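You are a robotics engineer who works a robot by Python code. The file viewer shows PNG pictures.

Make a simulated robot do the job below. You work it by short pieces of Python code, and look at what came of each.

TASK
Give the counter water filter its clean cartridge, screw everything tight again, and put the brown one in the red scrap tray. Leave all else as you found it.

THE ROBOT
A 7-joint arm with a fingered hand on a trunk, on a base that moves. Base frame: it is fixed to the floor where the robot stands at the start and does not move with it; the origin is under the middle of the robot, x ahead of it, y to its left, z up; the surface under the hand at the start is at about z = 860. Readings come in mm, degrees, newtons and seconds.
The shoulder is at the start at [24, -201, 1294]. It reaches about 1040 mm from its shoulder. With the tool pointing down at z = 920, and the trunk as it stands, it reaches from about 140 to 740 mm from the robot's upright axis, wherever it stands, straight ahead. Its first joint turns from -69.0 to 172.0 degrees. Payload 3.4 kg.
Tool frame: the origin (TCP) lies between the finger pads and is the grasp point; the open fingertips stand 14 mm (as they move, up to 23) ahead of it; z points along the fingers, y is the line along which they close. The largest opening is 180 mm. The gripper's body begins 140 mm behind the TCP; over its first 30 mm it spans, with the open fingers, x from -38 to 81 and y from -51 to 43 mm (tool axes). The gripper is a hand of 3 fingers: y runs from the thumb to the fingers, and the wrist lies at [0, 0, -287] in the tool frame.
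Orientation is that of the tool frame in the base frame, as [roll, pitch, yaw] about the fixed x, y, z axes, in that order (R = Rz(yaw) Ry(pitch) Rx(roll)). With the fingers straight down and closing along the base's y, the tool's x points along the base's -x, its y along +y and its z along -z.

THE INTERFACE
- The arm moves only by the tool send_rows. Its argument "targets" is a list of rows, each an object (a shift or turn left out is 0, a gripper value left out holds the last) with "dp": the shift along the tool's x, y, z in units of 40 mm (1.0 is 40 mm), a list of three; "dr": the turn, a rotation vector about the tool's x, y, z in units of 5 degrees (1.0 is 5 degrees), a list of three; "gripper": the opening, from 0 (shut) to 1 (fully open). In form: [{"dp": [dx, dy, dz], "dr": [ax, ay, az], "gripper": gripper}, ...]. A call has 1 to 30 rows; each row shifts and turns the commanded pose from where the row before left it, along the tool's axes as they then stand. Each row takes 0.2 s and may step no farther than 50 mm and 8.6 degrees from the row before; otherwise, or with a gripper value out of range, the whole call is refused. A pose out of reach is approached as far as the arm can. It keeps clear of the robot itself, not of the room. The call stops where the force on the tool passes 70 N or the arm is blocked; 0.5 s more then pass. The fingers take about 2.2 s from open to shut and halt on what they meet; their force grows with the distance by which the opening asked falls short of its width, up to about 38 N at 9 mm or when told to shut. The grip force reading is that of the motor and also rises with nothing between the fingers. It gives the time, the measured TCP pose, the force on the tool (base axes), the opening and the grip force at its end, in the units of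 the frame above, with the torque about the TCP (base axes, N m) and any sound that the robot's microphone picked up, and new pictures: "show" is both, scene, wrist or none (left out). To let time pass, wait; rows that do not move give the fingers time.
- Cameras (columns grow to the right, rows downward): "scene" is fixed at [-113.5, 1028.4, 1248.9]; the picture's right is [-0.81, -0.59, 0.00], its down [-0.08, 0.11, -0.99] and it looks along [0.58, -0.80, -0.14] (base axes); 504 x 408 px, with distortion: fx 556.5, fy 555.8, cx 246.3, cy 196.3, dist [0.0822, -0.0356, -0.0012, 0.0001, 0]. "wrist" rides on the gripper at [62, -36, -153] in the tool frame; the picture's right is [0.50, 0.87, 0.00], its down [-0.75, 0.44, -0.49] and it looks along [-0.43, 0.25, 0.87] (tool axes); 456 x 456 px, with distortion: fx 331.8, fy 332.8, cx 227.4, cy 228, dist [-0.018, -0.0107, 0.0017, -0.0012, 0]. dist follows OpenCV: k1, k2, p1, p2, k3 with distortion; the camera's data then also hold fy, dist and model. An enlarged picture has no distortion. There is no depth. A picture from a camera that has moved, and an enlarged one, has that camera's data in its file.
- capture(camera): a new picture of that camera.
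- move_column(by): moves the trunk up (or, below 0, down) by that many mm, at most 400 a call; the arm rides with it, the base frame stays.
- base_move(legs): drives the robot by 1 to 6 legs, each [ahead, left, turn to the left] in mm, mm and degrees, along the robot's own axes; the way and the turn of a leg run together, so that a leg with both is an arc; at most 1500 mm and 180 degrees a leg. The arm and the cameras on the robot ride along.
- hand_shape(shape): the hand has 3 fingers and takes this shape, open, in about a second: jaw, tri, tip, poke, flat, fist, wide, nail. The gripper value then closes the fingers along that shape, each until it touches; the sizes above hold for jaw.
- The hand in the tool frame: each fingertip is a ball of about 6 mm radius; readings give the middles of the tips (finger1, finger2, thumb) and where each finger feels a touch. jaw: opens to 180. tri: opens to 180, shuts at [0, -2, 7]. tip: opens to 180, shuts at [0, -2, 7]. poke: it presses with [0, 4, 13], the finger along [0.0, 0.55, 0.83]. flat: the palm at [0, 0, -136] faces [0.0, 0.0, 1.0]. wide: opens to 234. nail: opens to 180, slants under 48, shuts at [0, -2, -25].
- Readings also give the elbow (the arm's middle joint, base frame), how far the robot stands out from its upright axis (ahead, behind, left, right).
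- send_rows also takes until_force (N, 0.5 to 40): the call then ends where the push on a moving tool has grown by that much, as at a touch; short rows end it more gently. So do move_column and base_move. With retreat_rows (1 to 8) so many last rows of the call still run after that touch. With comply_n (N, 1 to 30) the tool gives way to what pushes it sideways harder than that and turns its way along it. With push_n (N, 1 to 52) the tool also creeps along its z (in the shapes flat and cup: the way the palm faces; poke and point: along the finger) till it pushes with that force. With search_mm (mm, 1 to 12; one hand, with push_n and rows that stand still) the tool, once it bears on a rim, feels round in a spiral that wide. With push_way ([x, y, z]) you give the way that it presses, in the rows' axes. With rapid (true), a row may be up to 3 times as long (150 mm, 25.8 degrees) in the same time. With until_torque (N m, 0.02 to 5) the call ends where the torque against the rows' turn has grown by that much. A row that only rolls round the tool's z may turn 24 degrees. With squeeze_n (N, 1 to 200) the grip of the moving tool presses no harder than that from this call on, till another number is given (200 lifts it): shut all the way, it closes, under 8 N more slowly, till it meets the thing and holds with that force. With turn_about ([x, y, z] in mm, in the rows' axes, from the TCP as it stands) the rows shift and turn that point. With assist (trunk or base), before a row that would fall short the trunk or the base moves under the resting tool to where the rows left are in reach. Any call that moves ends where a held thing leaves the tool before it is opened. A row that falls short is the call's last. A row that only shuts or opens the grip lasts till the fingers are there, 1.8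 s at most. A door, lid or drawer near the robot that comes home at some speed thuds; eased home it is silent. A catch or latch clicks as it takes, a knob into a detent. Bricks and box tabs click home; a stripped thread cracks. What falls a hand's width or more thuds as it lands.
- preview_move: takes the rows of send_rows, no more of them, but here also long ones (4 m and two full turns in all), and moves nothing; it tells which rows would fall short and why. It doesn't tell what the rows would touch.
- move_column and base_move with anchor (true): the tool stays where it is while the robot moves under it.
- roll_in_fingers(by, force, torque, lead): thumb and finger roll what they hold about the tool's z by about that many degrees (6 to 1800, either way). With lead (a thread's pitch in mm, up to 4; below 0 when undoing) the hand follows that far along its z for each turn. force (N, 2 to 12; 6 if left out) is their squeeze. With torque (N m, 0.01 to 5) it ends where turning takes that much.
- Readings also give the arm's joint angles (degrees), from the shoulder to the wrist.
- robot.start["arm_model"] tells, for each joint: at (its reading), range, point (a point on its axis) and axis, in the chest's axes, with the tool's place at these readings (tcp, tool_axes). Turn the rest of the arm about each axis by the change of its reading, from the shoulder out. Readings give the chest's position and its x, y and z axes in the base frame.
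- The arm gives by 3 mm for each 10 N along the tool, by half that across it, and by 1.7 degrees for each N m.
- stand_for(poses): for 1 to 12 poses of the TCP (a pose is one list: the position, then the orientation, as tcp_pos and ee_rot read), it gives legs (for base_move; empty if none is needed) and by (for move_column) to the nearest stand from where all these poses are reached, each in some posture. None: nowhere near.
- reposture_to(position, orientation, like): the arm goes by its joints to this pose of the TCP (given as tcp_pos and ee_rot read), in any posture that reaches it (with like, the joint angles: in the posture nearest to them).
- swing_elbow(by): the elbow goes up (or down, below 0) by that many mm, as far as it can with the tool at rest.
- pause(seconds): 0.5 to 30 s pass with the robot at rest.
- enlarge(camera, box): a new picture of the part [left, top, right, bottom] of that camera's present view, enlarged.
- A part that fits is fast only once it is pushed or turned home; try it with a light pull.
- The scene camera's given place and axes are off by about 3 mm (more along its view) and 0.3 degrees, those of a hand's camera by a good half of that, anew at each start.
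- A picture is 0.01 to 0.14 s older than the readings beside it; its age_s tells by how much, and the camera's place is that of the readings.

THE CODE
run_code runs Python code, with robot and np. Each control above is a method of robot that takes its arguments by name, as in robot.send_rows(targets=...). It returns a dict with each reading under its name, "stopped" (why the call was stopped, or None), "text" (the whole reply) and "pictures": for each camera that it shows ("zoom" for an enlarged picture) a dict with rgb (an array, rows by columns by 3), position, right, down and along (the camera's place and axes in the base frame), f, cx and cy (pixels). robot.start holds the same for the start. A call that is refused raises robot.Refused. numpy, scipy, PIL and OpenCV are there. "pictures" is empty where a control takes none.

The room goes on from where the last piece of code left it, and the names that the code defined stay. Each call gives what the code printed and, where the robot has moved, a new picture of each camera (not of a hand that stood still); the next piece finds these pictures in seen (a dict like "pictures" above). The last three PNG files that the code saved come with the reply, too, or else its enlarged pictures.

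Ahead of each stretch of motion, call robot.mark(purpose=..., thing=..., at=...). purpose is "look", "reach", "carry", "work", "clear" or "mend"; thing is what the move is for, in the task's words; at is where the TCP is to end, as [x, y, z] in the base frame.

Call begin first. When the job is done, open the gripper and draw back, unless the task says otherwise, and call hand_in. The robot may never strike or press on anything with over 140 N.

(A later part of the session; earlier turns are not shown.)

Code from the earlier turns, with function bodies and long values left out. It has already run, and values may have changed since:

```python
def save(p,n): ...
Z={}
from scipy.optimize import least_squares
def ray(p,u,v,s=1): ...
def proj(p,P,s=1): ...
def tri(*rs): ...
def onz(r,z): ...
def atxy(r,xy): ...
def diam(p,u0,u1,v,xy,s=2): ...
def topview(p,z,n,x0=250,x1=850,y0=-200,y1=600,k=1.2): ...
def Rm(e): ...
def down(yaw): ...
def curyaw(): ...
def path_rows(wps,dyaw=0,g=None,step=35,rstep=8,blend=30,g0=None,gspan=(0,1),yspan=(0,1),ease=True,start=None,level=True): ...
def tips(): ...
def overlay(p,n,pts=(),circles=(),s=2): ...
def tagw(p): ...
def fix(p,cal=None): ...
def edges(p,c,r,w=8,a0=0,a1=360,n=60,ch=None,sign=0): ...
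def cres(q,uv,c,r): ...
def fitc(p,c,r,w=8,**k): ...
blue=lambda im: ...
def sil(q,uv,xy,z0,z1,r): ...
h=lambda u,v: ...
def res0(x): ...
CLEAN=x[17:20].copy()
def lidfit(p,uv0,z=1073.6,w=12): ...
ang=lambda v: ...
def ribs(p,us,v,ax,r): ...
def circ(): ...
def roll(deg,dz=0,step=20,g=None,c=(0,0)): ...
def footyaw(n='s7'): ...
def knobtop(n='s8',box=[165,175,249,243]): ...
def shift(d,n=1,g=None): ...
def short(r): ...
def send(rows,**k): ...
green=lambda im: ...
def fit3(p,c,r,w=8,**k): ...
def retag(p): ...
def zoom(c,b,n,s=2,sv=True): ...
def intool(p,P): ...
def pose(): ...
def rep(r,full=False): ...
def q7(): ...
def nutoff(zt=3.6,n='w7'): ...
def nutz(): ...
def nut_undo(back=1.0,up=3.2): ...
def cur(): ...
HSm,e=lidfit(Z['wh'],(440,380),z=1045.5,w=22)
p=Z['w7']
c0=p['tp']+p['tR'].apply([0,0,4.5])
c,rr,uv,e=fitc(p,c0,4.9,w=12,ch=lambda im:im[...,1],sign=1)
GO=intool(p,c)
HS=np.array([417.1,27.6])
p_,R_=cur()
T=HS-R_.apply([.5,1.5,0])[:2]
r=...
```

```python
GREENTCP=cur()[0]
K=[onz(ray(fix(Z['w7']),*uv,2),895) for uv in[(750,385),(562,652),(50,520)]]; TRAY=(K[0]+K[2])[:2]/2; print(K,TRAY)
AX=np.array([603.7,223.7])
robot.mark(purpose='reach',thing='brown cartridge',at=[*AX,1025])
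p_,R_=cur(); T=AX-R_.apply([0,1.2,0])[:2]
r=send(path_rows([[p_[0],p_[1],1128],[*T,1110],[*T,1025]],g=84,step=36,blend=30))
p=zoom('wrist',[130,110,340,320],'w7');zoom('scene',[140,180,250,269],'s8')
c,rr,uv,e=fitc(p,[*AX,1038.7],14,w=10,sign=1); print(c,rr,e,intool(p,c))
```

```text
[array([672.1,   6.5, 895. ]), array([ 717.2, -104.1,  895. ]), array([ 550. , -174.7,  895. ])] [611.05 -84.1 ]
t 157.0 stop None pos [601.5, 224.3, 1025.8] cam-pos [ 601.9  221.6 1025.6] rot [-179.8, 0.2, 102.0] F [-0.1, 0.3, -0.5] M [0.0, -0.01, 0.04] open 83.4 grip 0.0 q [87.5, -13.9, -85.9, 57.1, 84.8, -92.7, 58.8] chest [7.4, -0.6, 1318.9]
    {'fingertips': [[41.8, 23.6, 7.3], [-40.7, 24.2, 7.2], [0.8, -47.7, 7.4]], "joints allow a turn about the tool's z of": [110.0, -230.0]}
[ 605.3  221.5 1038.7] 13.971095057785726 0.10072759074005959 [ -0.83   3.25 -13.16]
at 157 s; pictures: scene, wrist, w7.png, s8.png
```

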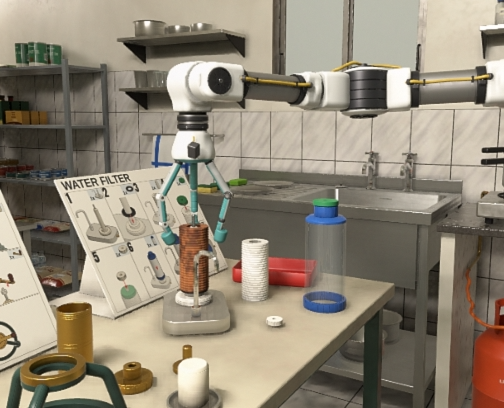

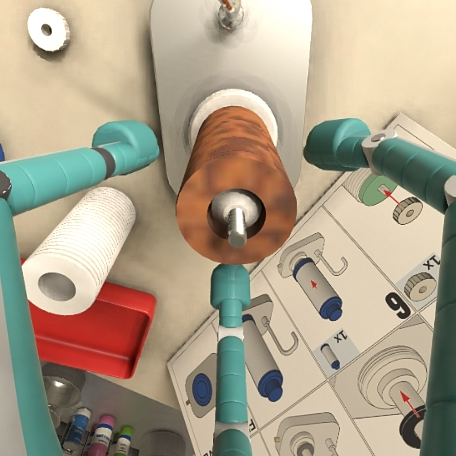

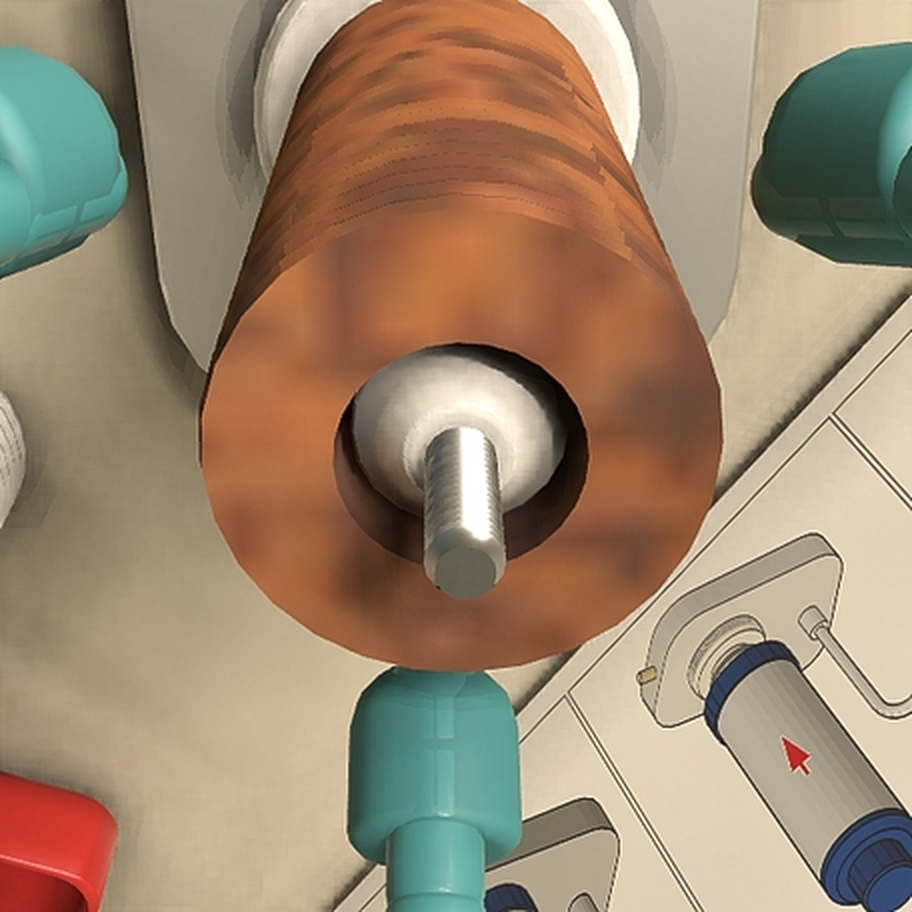

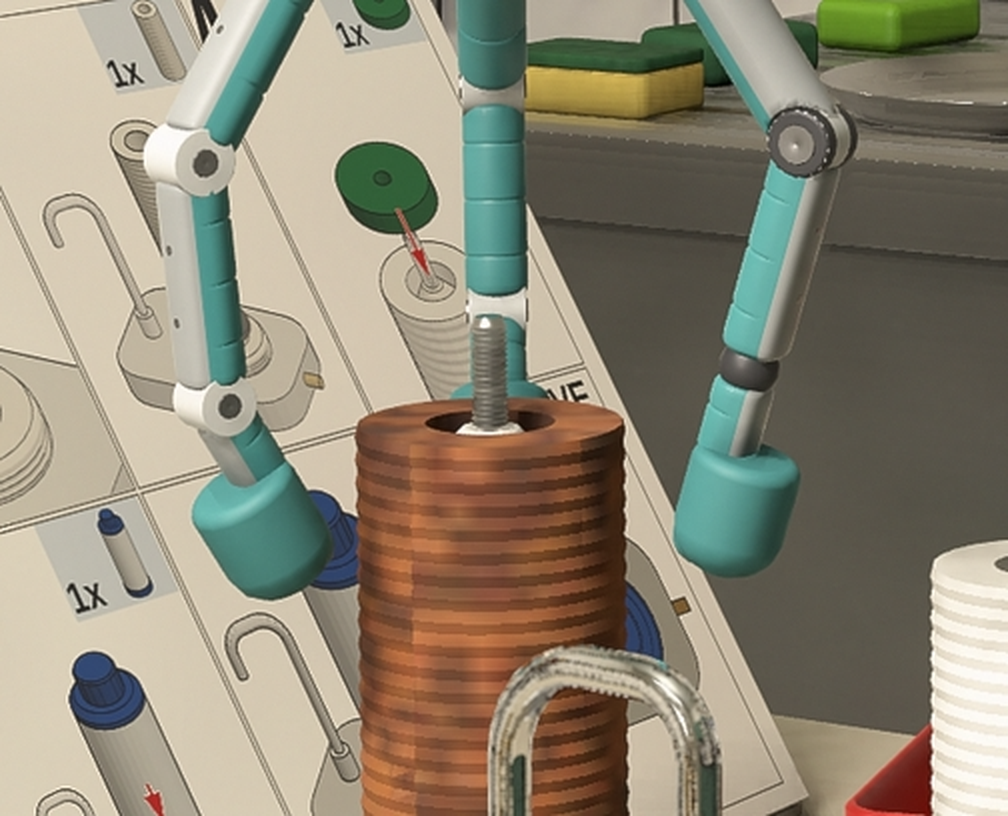

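```python
r=send([{'dp':[-.8/40,1.9/40,0]},{'gripper':0}],squeeze_n=12); print(circ())
robot.mark(purpose='carry',thing='brown cartridge (to the red scrap tray)',at=[*TRAY,976])
p_,R_=cur()
r=send(shift([0,0,6])+shift([0,0,14])+shift([0,0,20]),)
zoom('scene',[150,265,255,350],'s7')
print(circ())
```

```text
t 159.2 stop None pos [603.7, 222.4, 1026.5] cam-pos [ 602.5  223.5 1024.2] rot [-179.9, 0.2, 101.9] F [0.3, -0.6, 0.4] M [0.04, -0.03, -0.02] open 52.7 grip 12.1 q [87.5, -14.1, -85.9, 56.5, 84.7, -92.6, 58.4] chest [7.5, -0.5, 1318.9]
    {'fingertips': [[28.9, 17.1, 6.9], [-27.7, 16.5, 7.5], [-0.2, -31.5, 6.9]], 'touch': [[26.7, 15.2, 7.0], [-24.8, 14.3, 6.8], [-1.1, -27.5, 7.0]], "joints allow a turn about the tool's z of": [110.0, -230.0]}
(array([0.77, 0.93]), np.float64(32.44675595670151))
t 160.3 stop None pos [603.6, 222.5, 1065.6] cam-pos [ 601.9  223.  1065. ] rot [-179.9, 0.2, 101.9] F [0.0, -0.1, -1.4] M [-0.01, -0.02, 0.01] open 52.7 grip 12.4 q [90.4, -14.3, -83.2, 56.0, 85.9, -95.8, 58.2] chest [7.3, -0.5, 1318.9]
    {'fingertips': [[28.9, 17.1, 6.9], [-27.7, 16.5, 7.5], [-0.2, -31.5, 6.9]], 'touch': [[25.7, 15.4, 7.4], [-23.5, 15.0, 7.1], [-1.0, -27.5, 7.5]], "joints allow a turn about the tool's z of": [110.0, -230.0]}
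(array([0.77, 0.93]), np.float64(32.44675595670151))
at 160 s; pictures: scene, wrist, s7.png
```

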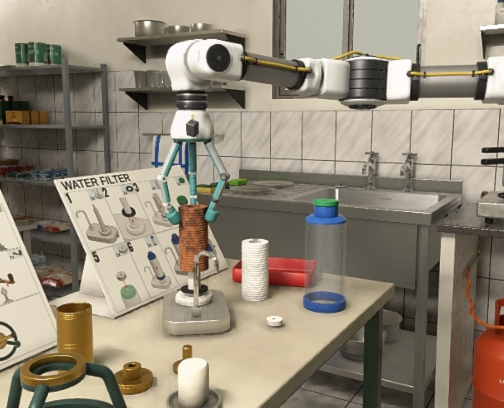

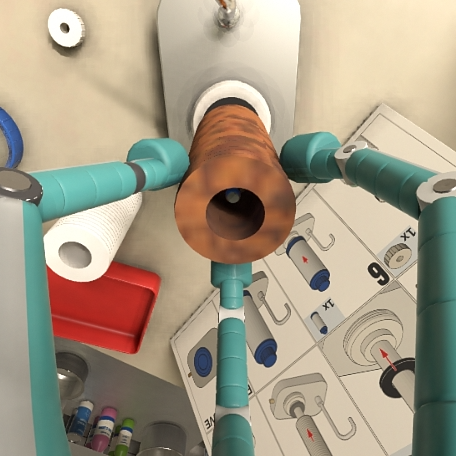

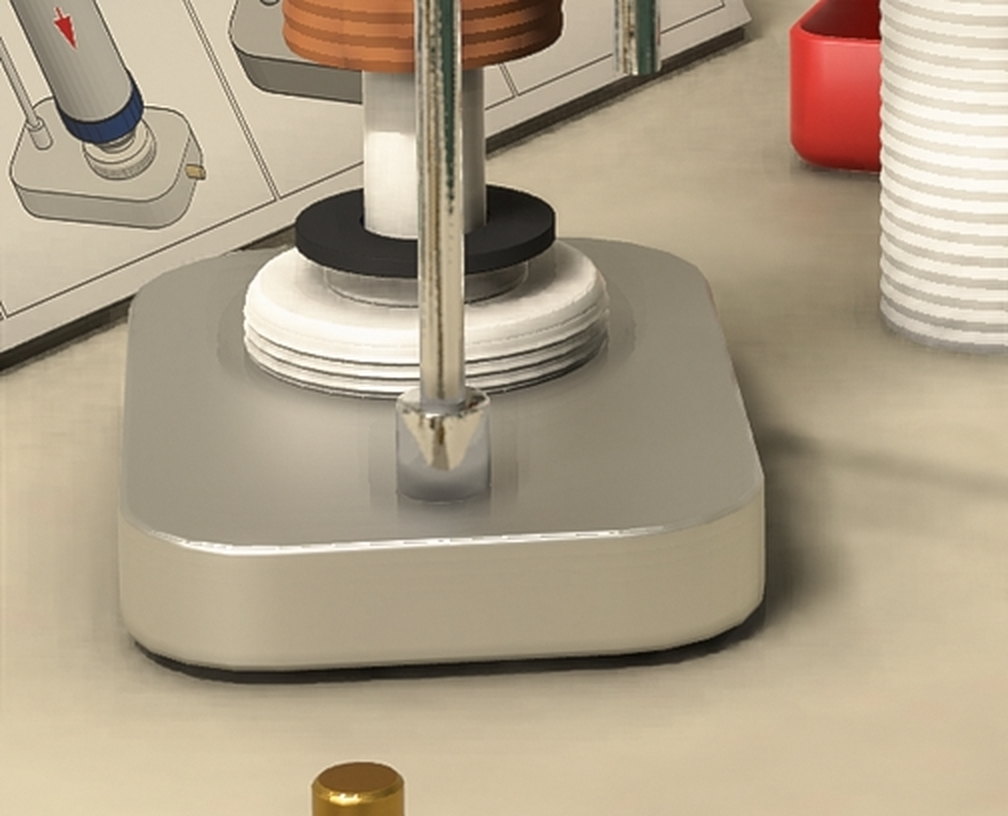

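```python
p_,R_=cur()
rows=path_rows([[p_[0],p_[1],1208],[TRAY[0],TRAY[1]+25,1150],[*TRAY,1070],[*TRAY,985]],step=32,blend=26,level=False)
r=send(rows)
if not r['bad']: r=send(shift([0,0,-18],9),until_force=2.5)
zoom('scene',[220,200,340,297],'s8');zoom('wrist',[80,50,390,360],'w7')
```

```text
t 164.7 stop None pos [613.1, -84.6, 983.8] cam-pos [611.1 -85.1 983.9] rot [-179.8, 0.2, 102.0] F [0.4, -0.1, -2.2] M [-0.01, 0.0, -0.02] open 52.7 grip 11.8 q [86.7, 29.6, -89.7, 95.3, 86.2, -89.1, 53.8] chest [7.9, -5.0, 1308.4]
    {'fingertips': [[28.9, 16.7, 7.5], [-27.7, 16.5, 7.5], [-0.2, -31.5, 6.9]], 'touch': [[25.8, 13.3, 7.0], [-24.5, 14.8, 6.5], [-1.0, -28.8, 7.4]], "joints allow a turn about the tool's z of": [120.0, -220.0]}
t 166.7 stop stopped in row 8: the force on the tool changed by as much as was asked; the commanded pose now lies on the row's line, as far along as the tool got pos [613.1, -85.0, 975.6] cam-pos [613.  -85.5 973.3] rot [-179.8, 0.2, 101.9] F [-0.1, 0.6, -0.1] M [0.01, 0.02, -0.01] open 52.7 grip 11.8 q [85.9, 29.5, -89.9, 94.9, 85.5, -88.5, 53.5] chest [7.6, -4.8, 1308.3]
    {'fingertips': [[28.9, 16.7, 7.5], [-27.7, 16.5, 7.5], [-0.2, -31.5, 6.9]], 'touch': [[25.8, 14.4, 6.3], [-23.5, 14.6, 7.0], [-0.7, -27.1, 6.7]], "joints allow a turn about the tool's z of": [120.0, -220.0], 'stopped in row 8': "the force on the tool changed by as much as was asked; the commanded pose now lies on the row's line, as far along as the tool got"}
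at 167 s; pictures: scene, wrist, s8.png, w7.png
```

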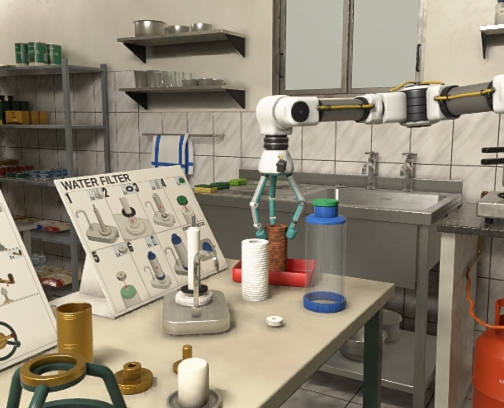

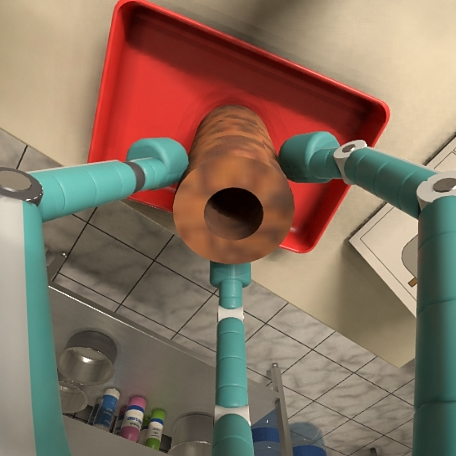

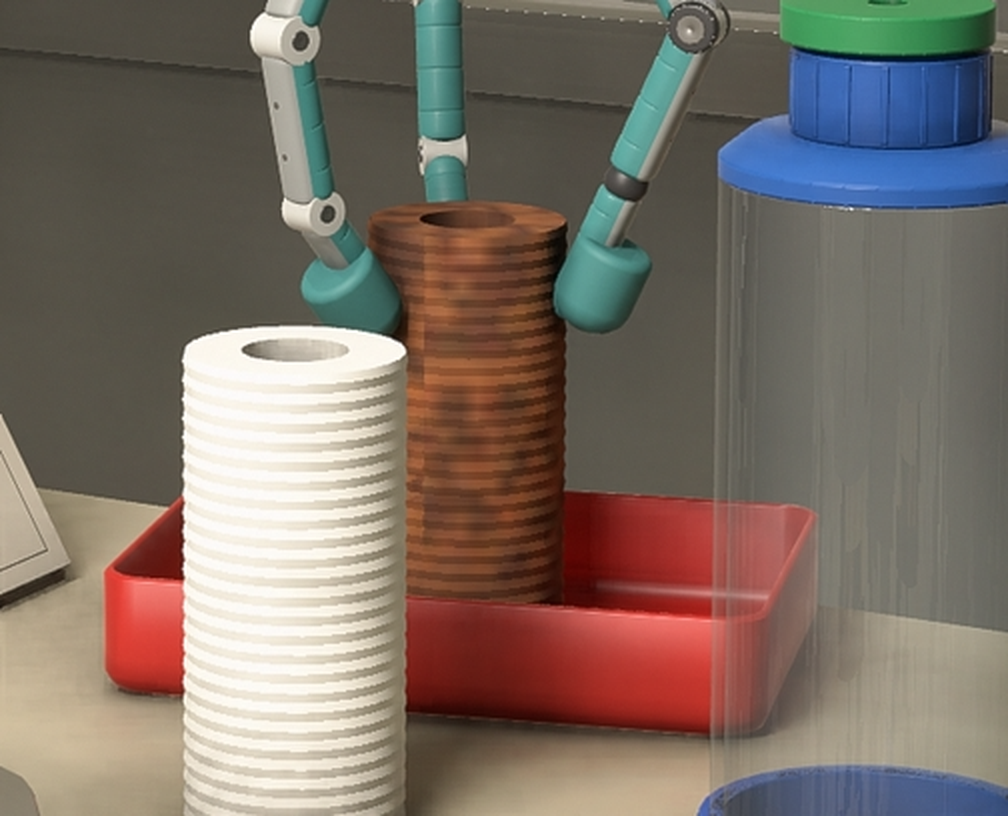

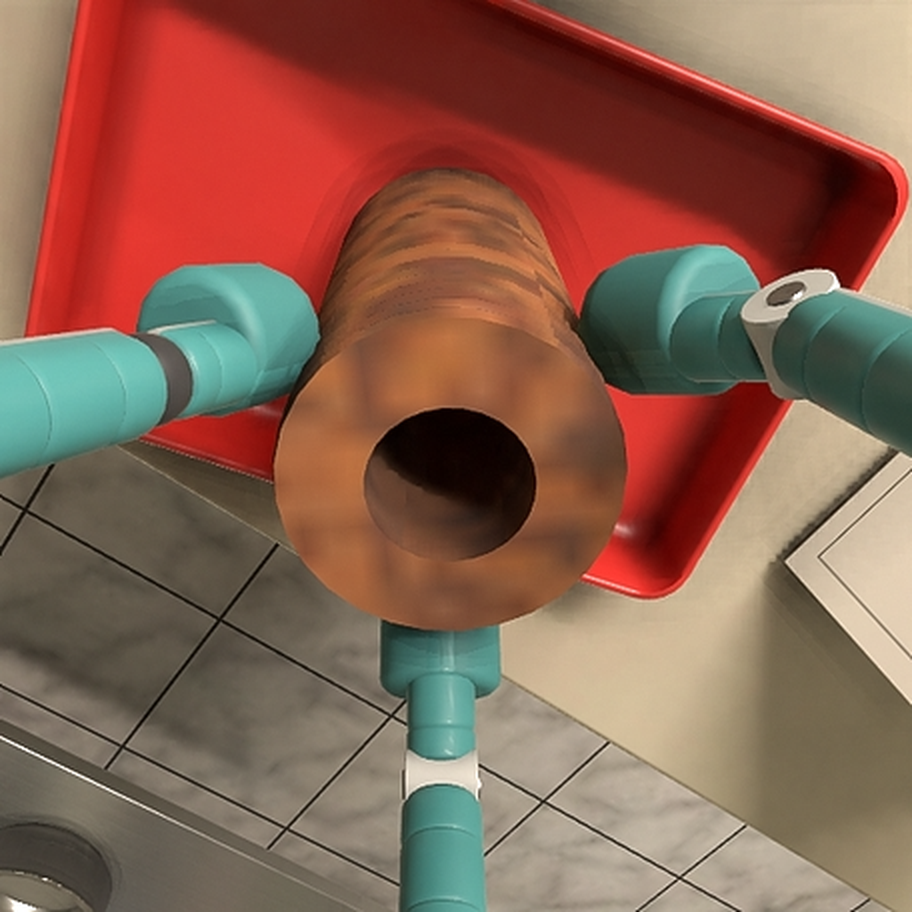

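```python
robot.mark(purpose='clear',thing='brown cartridge',at=[612,-85,1030])
r=send([{'gripper':86/180}])
robot.mark(purpose='reach',thing='clean cartridge',at=[564,68.5,972])
p_,R_=cur(); T=CLEAN[:2]-R_.apply([0,1.2,0])[:2]
r=send(path_rows([[p_[0],p_[1],1040],[*T,1040],[*T,972.5]],step=32,blend=28))
p=zoom('wrist',[130,110,340,320],'w7');zoom('scene',[220,200,340,297],'s8')
c,rr,uv,e=fitc(p,CLEAN,14,w=12,sign=1); o=intool(p,c); print(c,rr,e,o)
```

```text
t 168.7 stop None pos [613.3, -85.9, 975.1] cam-pos [611.7 -84.5 974.8] rot [-179.8, 0.2, 102.0] F [0.7, 0.4, 0.4] M [-0.02, 0.02, 0.01] open 85.6 grip 0.0 q [85.8, 29.4, -89.9, 94.9, 85.4, -88.4, 53.6] chest [7.7, -4.9, 1308.4]
    {'mean force': [-0.05, -0.19, 0.21], 'fingertips': [[41.8, 24.0, 7.5], [-42.1, 25.2, 7.0], [-0.4, -48.5, 7.6]], "joints allow a turn about the tool's z of": [120.0, -220.0]}
t 171.2 stop None pos [563.7, 70.2, 972.2] cam-pos [563.1  70.5 970.5] rot [179.9, 0.2, 101.9] F [-0.5, -0.2, 0.5] M [0.0, 0.0, 0.0] open 85.7 grip 0.0 q [87.0, 13.9, -90.5, 94.6, 85.8, -89.0, 68.8] chest [7.8, -3.0, 1296.7]
    {'fingertips': [[43.4, 23.6, 7.1], [-42.1, 25.2, 7.0], [-0.4, -48.5, 7.6]], "joints allow a turn about the tool's z of": [100.0, -240.0]}
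[564.42  71.55 985.81] 13.658002239600158 0.08119170004032455 [  0.74   1.55 -15.32]
at 171 s; pictures: scene, wrist, w7.png, s8.png
```

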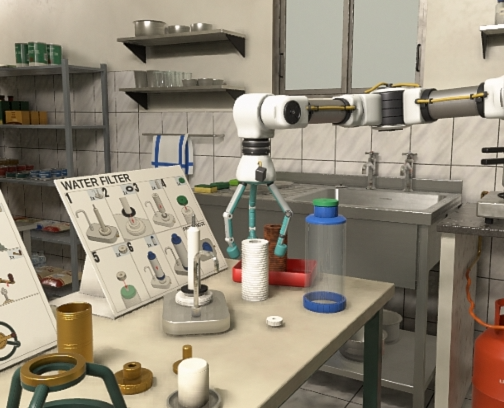

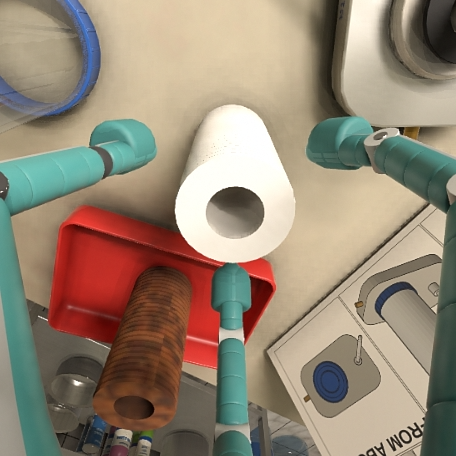

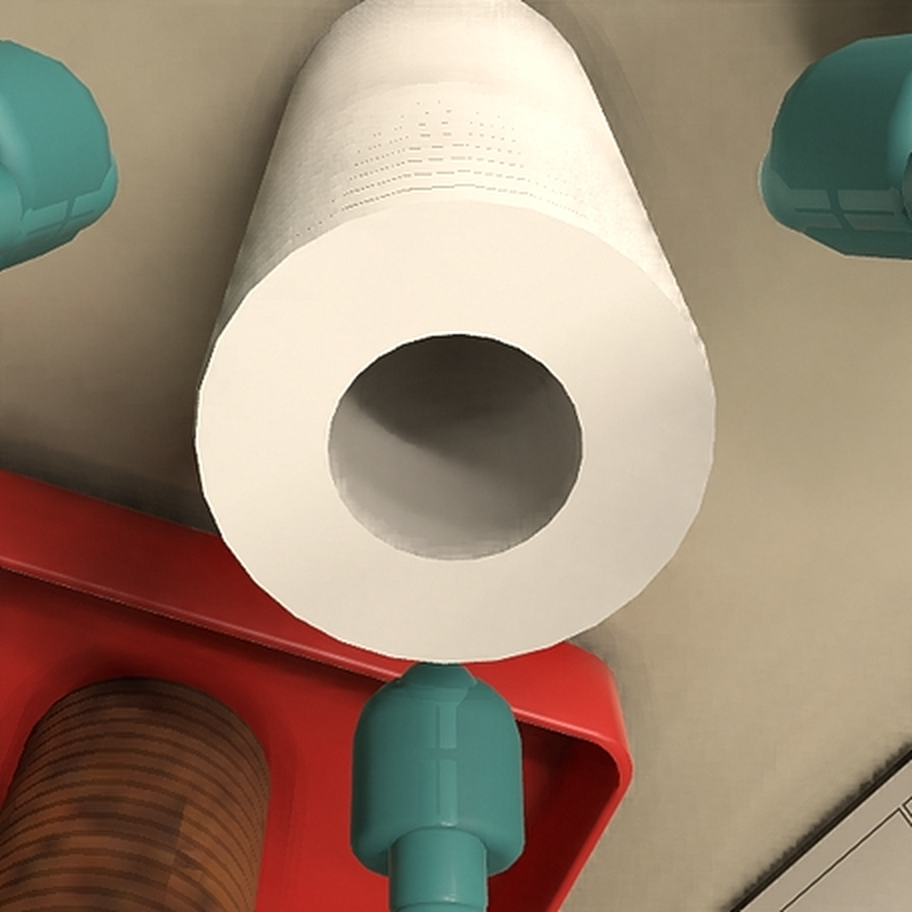

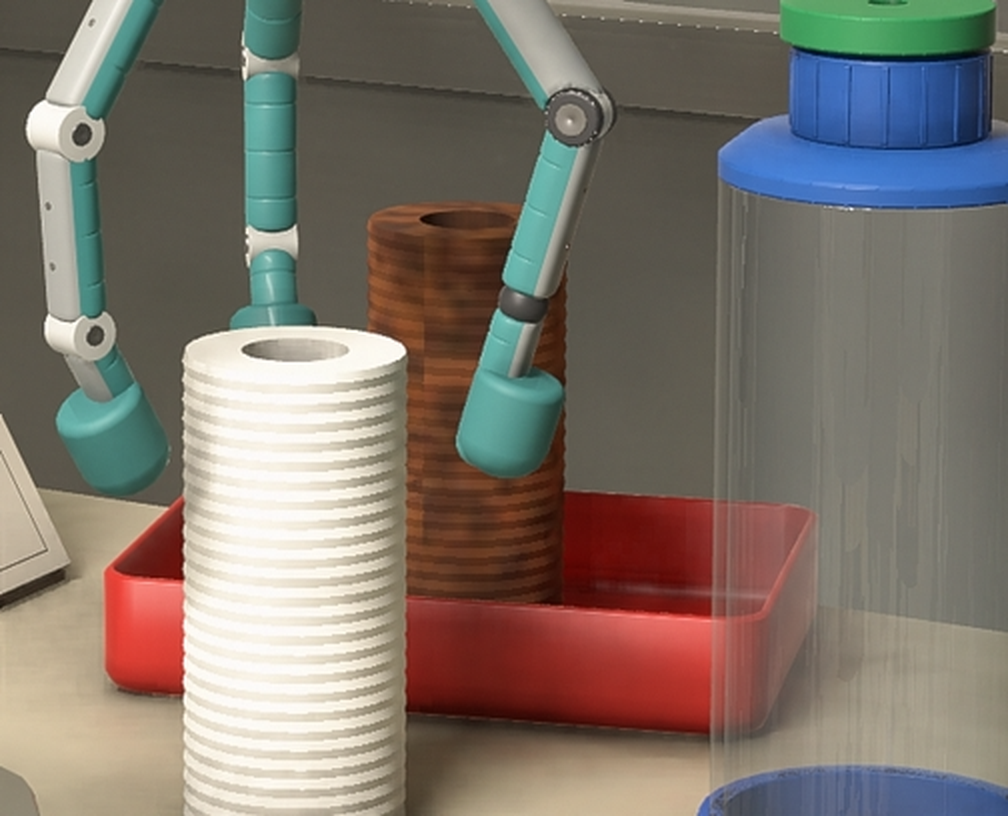

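```python
r=send([{'dp':[-.6/40,1.0/40,0]},{'gripper':0}],squeeze_n=12); GC,_=circ(); print(GC,_)
robot.mark(purpose='carry',thing='clean cartridge (onto the post)',at=[*AX,1026])
p_,R_=cur(); T=AX-R_.apply([*GC,0])[:2]
if abs(_-32.4)<1.5:
    r=send(path_rows([[p_[0],p_[1],1100],[p_[0]+8,p_[1]+40,1205],[*T,1205],[*T,1182]],step=34,blend=45))
print(circ())
zoom('scene',[150,140,270,237],'s8');zoom('wrist',[130,60,340,270],'w7')
```

```text
t 173.1 stop None pos [565.7, 68.3, 972.7] cam-pos [562.8  69.5 971.8] rot [179.8, 0.2, 102.0] F [0.2, 0.5, 0.2] M [0.02, -0.02, -0.02] open 53.2 grip 12.2 q [87.0, 14.0, -90.5, 94.5, 85.7, -88.9, 68.6] chest [7.8, -3.1, 1296.7]
    {'fingertips': [[28.1, 17.6, 7.9], [-27.9, 16.2, 7.5], [-0.1, -31.4, 6.0]], 'touch': [[26.0, 14.5, 6.7], [-23.7, 15.3, 7.0], [-0.7, -27.7, 7.4]], "joints allow a turn about the tool's z of": [100.0, -240.0]}
[0.5  0.87] 32.27453296580957
t 176.1 stop None pos [604.4, 223.5, 1182.0] cam-pos [ 603.1  224.1 1183.2] rot [179.9, 0.2, 102.0] F [-0.1, -1.3, -0.9] M [0.01, -0.02, 0.01] open 52.5 grip 11.8 q [105.4, -17.9, -82.1, 46.2, 97.7, -101.9, 53.9] chest [8.9, -0.3, 1299.1]
    {'fingertips': [[28.1, 17.6, 7.9], [-27.9, 16.2, 7.5], [0.4, -30.1, 6.7]], 'touch': [[25.6, 14.5, 7.7], [-24.5, 14.7, 7.2], [-0.5, -27.2, 6.0]], "joints allow a turn about the tool's z of": [120.0, -220.0]}
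(array([0.48, 1.75]), np.float64(31.847196411117764))
at 176 s; pictures: scene, wrist, s8.png, w7.png
```

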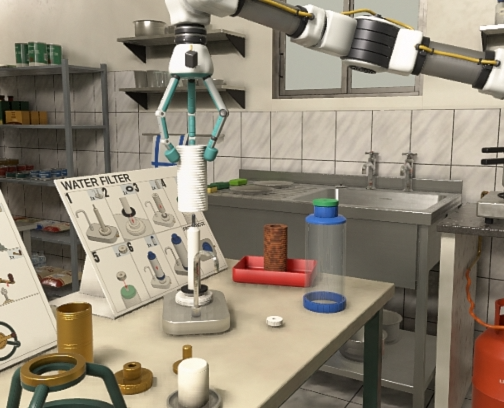

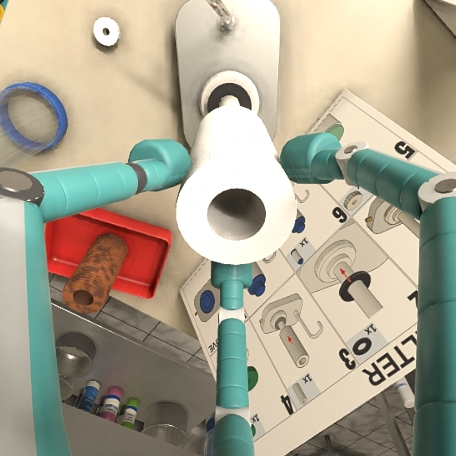

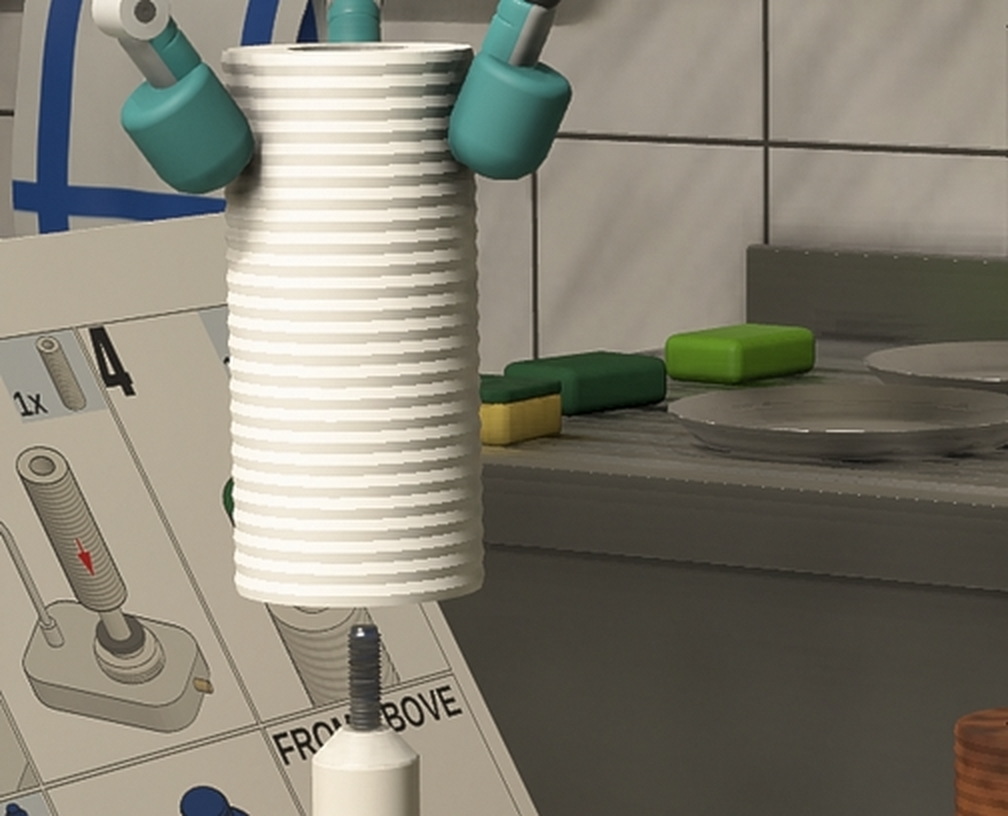

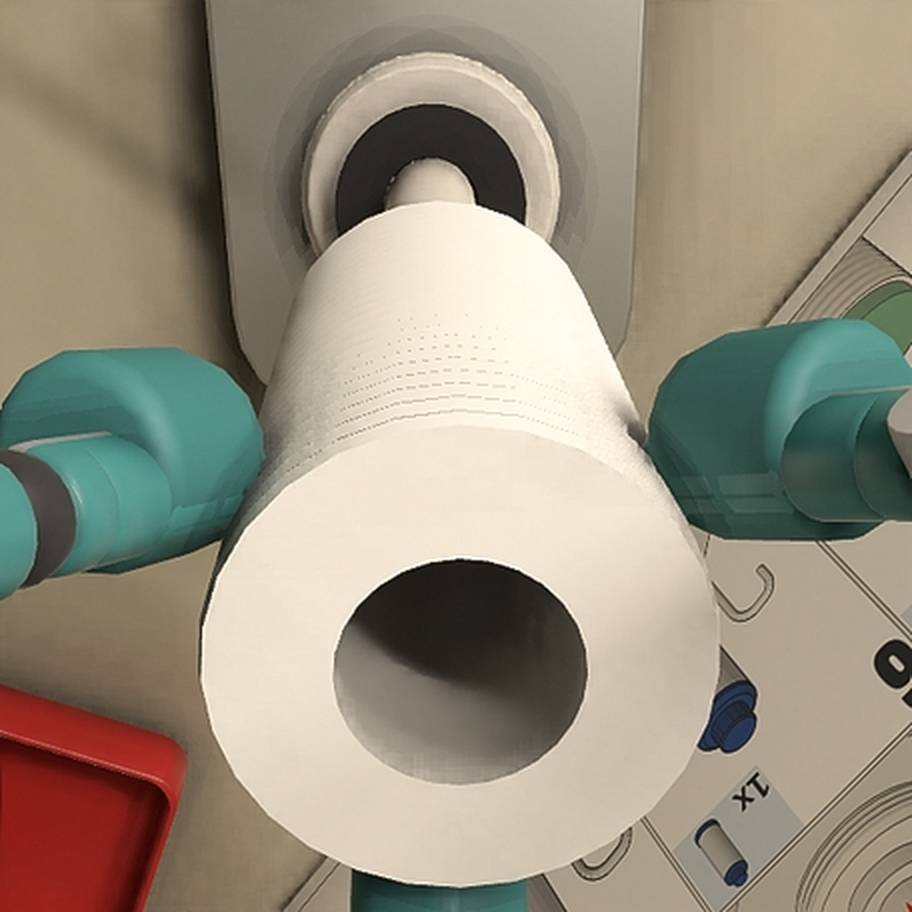

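```python
p=Z['w7']; q=fix(p)
def fitxy(p,c,r,w=8,**k):
    uv=edges(p,c,r,w,**k); q=fix(p)
    s=least_squares(lambda x:cres(q,uv,[x[0],x[1],c[2]],r),c[:2],loss='cauchy',f_scale=.4); return s.x,np.median(abs(s.fun))
g,rr,uv,e=fitc(p,[*AX,913.7],27,w=6,a0=50,a1=215,sign=1); print('gasket',g,rr,e)
ztop=p['tp'][2]+12.5
t,rr,uv,e=fitc(p,[*AX,ztop],14,w=12,sign=1); print('top',t,rr,e)
zb=ztop-125
print('bottom front',onz(ray(q,437,201,2),zb), 'dist along view',(onz(ray(q,437,201,2),zb)[:2]-g[:2])@np.array([np.cos(np.radians(132)),np.sin(np.radians(132))]))
print('scene bottom',atxy(ray(fix(Z['s8']),359,587,2),AX),'top',atxy(ray(fix(Z['s8']),347.5,50,2),AX),'stud',atxy(ray(fix(Z['s8']),365,627,2),AX),'dia',diam(fix(Z['s8']),234,484,580,AX),'post',diam(fix(Z['s8']),312,420,790,AX))
```

```text
gasket [604.01 222.57 913.7 ] 26.772819503674402 0.015392446120943867
top [ 606.61  223.84 1195.73] 14.024708219185232 0.17968494482269898
bottom front [ 585.9  243.9 1070.7] dist along view 27.970570168249136
scene bottom [ 604.1  224.  1071.5] top [ 605.1  225.  1195.8] stud [ 603.1  223.2 1062.1] dia 57.7 post 25.1
at 176 s; pictures: none, as the robot has not moved
```

```python
r=send(shift([-1.7,-.4,-12])+shift([0,0,-16]))
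r=send(shift([0,0,-22],5),until_force=4)
if not r['bad'] and np.hypot(*r['contact_force'][:2])<2.5:
    r=send(shift([0,0,-14])+shift([0,0,-72],3)+shift([0,0,-12]))
    if not r['bad']: r=send(shift([0,0,-16],8),until_force=3)
print(circ())
zoom('scene',[150,265,255,350],'s7');zoom('scene',[150,180,240,253],'s8');zoom('wrist',[130,110,340,320],'w7')
```

```text
t 177.9 stop None pos [602.0, 222.2, 1153.3] cam-pos [ 601.2  220.6 1153.6] rot [179.9, 0.1, 102.0] F [0.4, 0.0, -0.7] M [-0.02, 0.0, 0.0] open 52.5 grip 12.3 q [102.6, -15.6, -83.0, 51.7, 96.4, -99.9, 56.5] chest [9.1, -0.4, 1299.1]
    {'fingertips': [[28.1, 17.6, 7.9], [-27.9, 16.2, 7.5], [0.4, -30.1, 6.7]], 'touch': [[25.7, 14.7, 7.6], [-25.1, 15.8, 7.1], [-0.7, -27.1, 5.3]], "joints allow a turn about the tool's z of": [120.0, -220.0]}
t 179.5 stop None pos [601.4, 220.7, 1132.2] cam-pos [ 600.4  222.1 1131.4] rot [179.9, 0.1, 101.9] F [0.5, 0.3, -1.2] M [-0.01, -0.02, -0.01] open 52.5 grip 12.1 q [100.6, -14.7, -83.7, 54.0, 95.3, -98.5, 57.6] chest [9.0, -0.3, 1299.1]
    {'fingertips': [[28.1, 17.6, 7.9], [-27.9, 16.2, 7.5], [0.4, -30.1, 6.7]], 'touch': [[26.0, 15.1, 5.9], [-24.7, 14.9, 6.8], [-0.9, -26.7, 5.3]], "joints allow a turn about the tool's z of": [120.0, -220.0]}
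t 181.0 stop None pos [601.4, 222.8, 1033.5] cam-pos [ 600.3  222.7 1033.1] rot [179.9, 0.1, 101.9] F [-0.5, -0.1, -0.2] M [-0.03, -0.03, 0.01] open 52.5 grip 12.4 q [91.8, -13.1, -87.5, 58.6, 89.5, -92.4, 59.7] chest [9.1, -0.4, 1299.1]
    {'fingertips': [[28.1, 17.6, 7.9], [-27.9, 16.2, 7.5], [0.4, -30.1, 6.7]], 'touch': [[25.7, 14.8, 7.3], [-25.2, 15.0, 6.6], [-0.4, -27.6, 5.8]], "joints allow a turn about the tool's z of": [110.0, -230.0]}
t 182.9 stop stopped in row 7: the force on the tool changed by as much as was asked; the commanded pose now lies on the row's line, as far along as the tool got pos [601.4, 222.8, 1024.7] cam-pos [ 600.5  222.9 1024.7] rot [179.9, 0.1, 102.0] F [-0.1, 0.9, 0.2] M [0.03, 0.02, -0.01] open 52.7 grip 12.0 q [91.0, -13.0, -87.8, 58.8, 88.8, -91.9, 59.8] chest [8.8, -0.7, 1299.1]
    {'fingertips': [[28.1, 17.6, 7.9], [-27.4, 16.8, 6.7], [0.1, -29.8, 7.6]], 'touch': [[25.4, 14.3, 6.5], [-25.8, 14.8, 6.1], [-1.5, -27.1, 7.6]], "joints allow a turn about the tool's z of": [110.0, -230.0], 'stopped in row 7': "the force on the tool changed by as much as was asked; the commanded pose now lies on the row's line, as far along as the tool got"}
(array([0.57, 1.89]), np.float64(31.69551243085821))
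at 183 s; pictures: scene, wrist, s7.png, s8.png, w7.png
```

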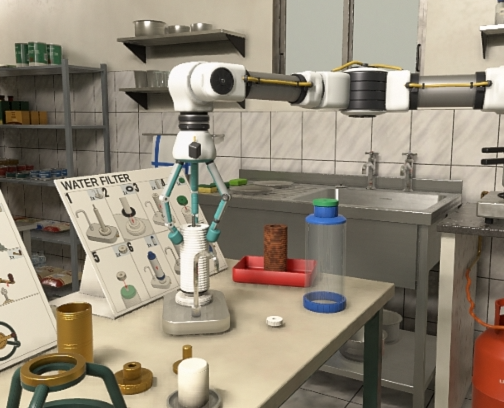

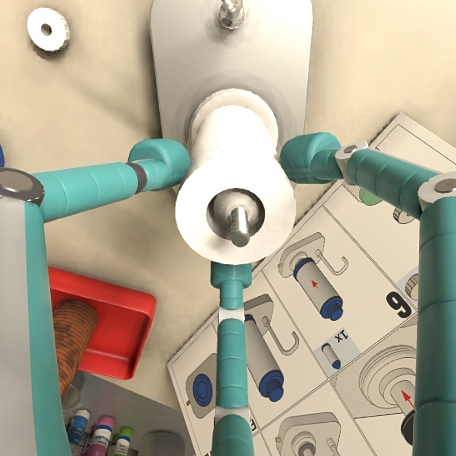

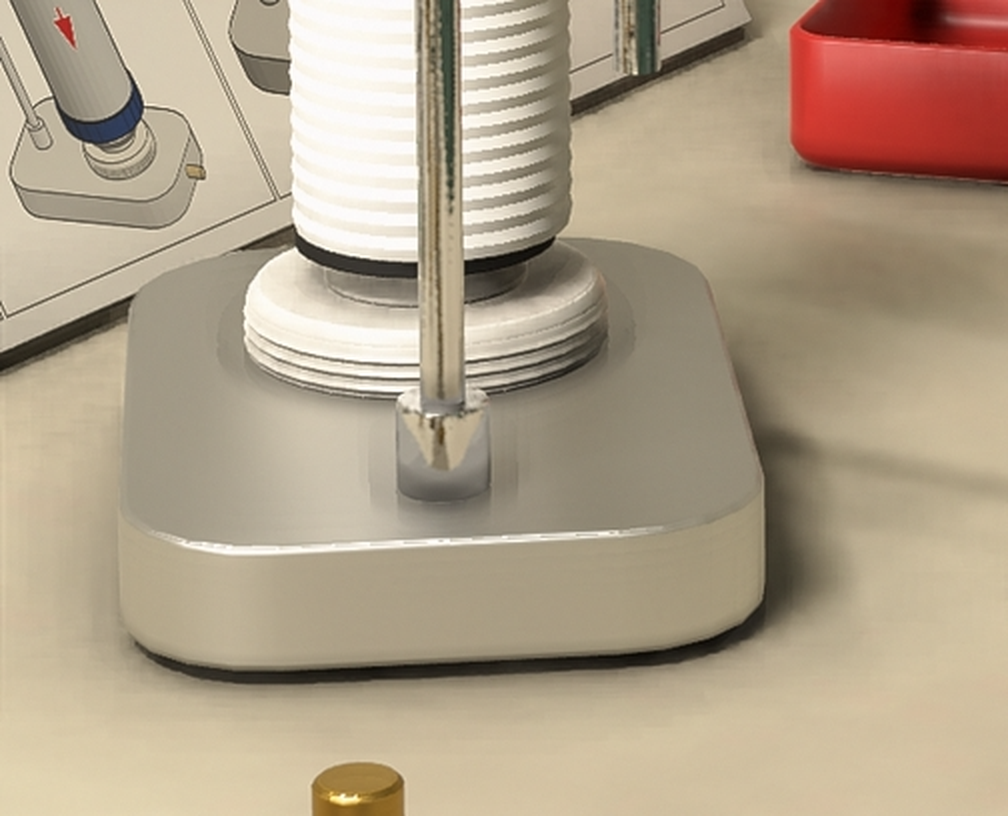

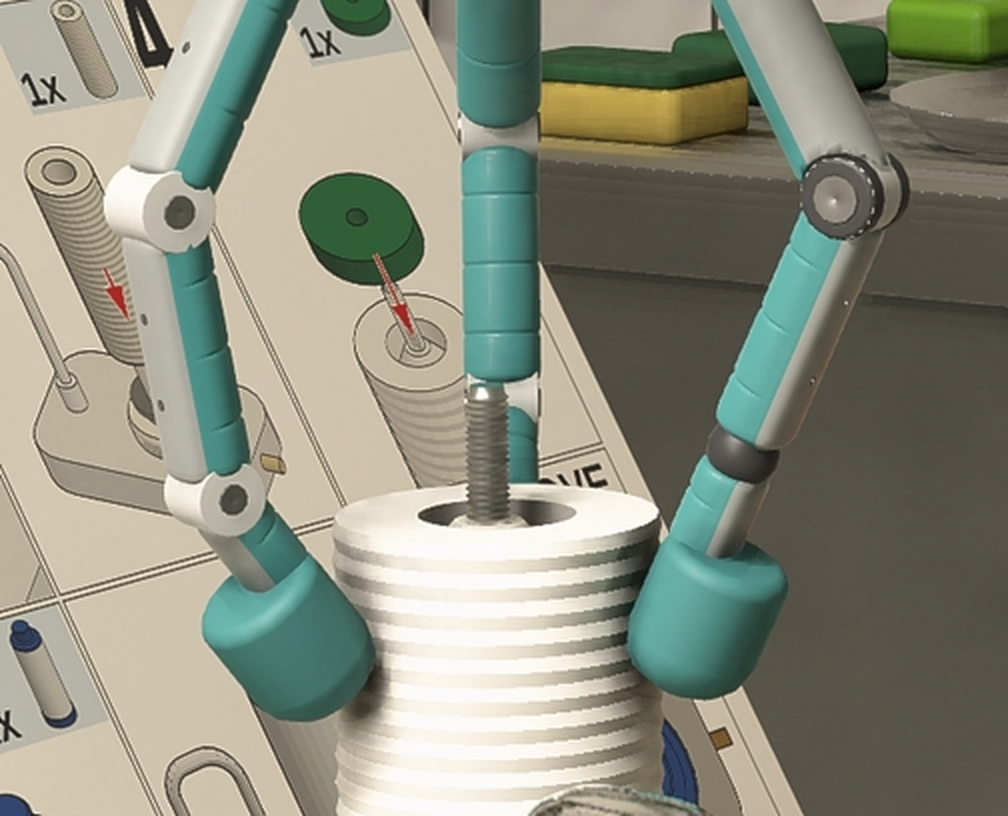

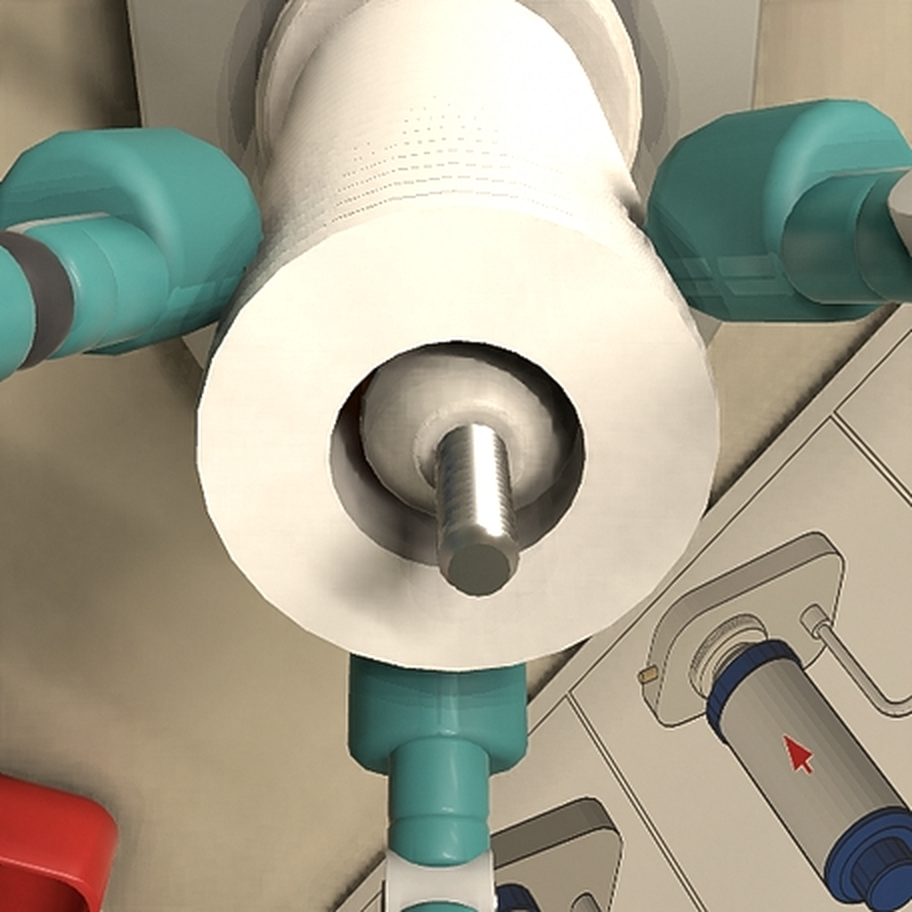

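```python
robot.mark(purpose='clear',thing='clean cartridge',at=[601,223,1100])
r=send([{'gripper':82/180}])
robot.mark(purpose='reach',thing='green cap',at=[*GREENTCP])
p_,R_=cur(); T=GREENTCP[:2]+R_.apply([0,.8,0])[:2]
r=send(path_rows([[p_[0],p_[1],1122],[*T,1132],[*T,1088]],step=34,blend=28))
p=zoom('wrist',[150,110,320,280],'w7');zoom('scene',[285,180,365,245],'s8');zoom('scene',[160,195,230,252],'s9')
c0=p['tp']+p['tR'].apply([0,0,4.5]); c,rr,uv,e=fitc(p,c0,25.8,w=25,ch=lambda im:im[...,1]-np.maximum(im[...,0],im[...,2]),sign=-1,a0=-160,a1=60); print(intool(p,c),rr,e)
```

```text
t 184.3 stop None pos [601.4, 222.8, 1024.4] cam-pos [ 600.5  222.8 1024.4] rot [179.9, 0.1, 102.0] F [0.5, -0.4, -0.1] M [0.02, -0.05, 0.0] open 81.2 grip 0.1 q [91.0, -12.9, -87.8, 58.8, 88.8, -91.9, 59.8] chest [9.0, -0.6, 1299.1]
    {'mean force': [-0.04, 0.14, 0.32], 'fingertips': [[41.2, 23.2, 6.9], [-40.4, 23.7, 6.5], [-0.1, -47.2, 7.0]], "joints allow a turn about the tool's z of": [110.0, -230.0]}
t 187.8 stop None pos [418.3, 27.9, 1090.0] cam-pos [ 418.1   28.7 1089.3] rot [179.9, 0.1, 102.0] F [-0.2, -0.3, 0.6] M [0.01, -0.02, -0.01] open 81.2 grip 0.0 q [97.7, 24.8, -82.2, 124.6, 101.0, -95.3, 88.8] chest [8.6, -4.5, 1291.0]
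    {'fingertips': [[41.2, 23.2, 6.9], [-40.4, 23.7, 6.5], [-0.1, -47.2, 7.0]], "joints allow a turn about the tool's z of": [130.0, -260.0]}
[0.65 0.38 4.5 ] 25.647659022267884 0.13442379991161
at 188 s; pictures: scene, wrist, w7.png, s8.png, s9.png
```

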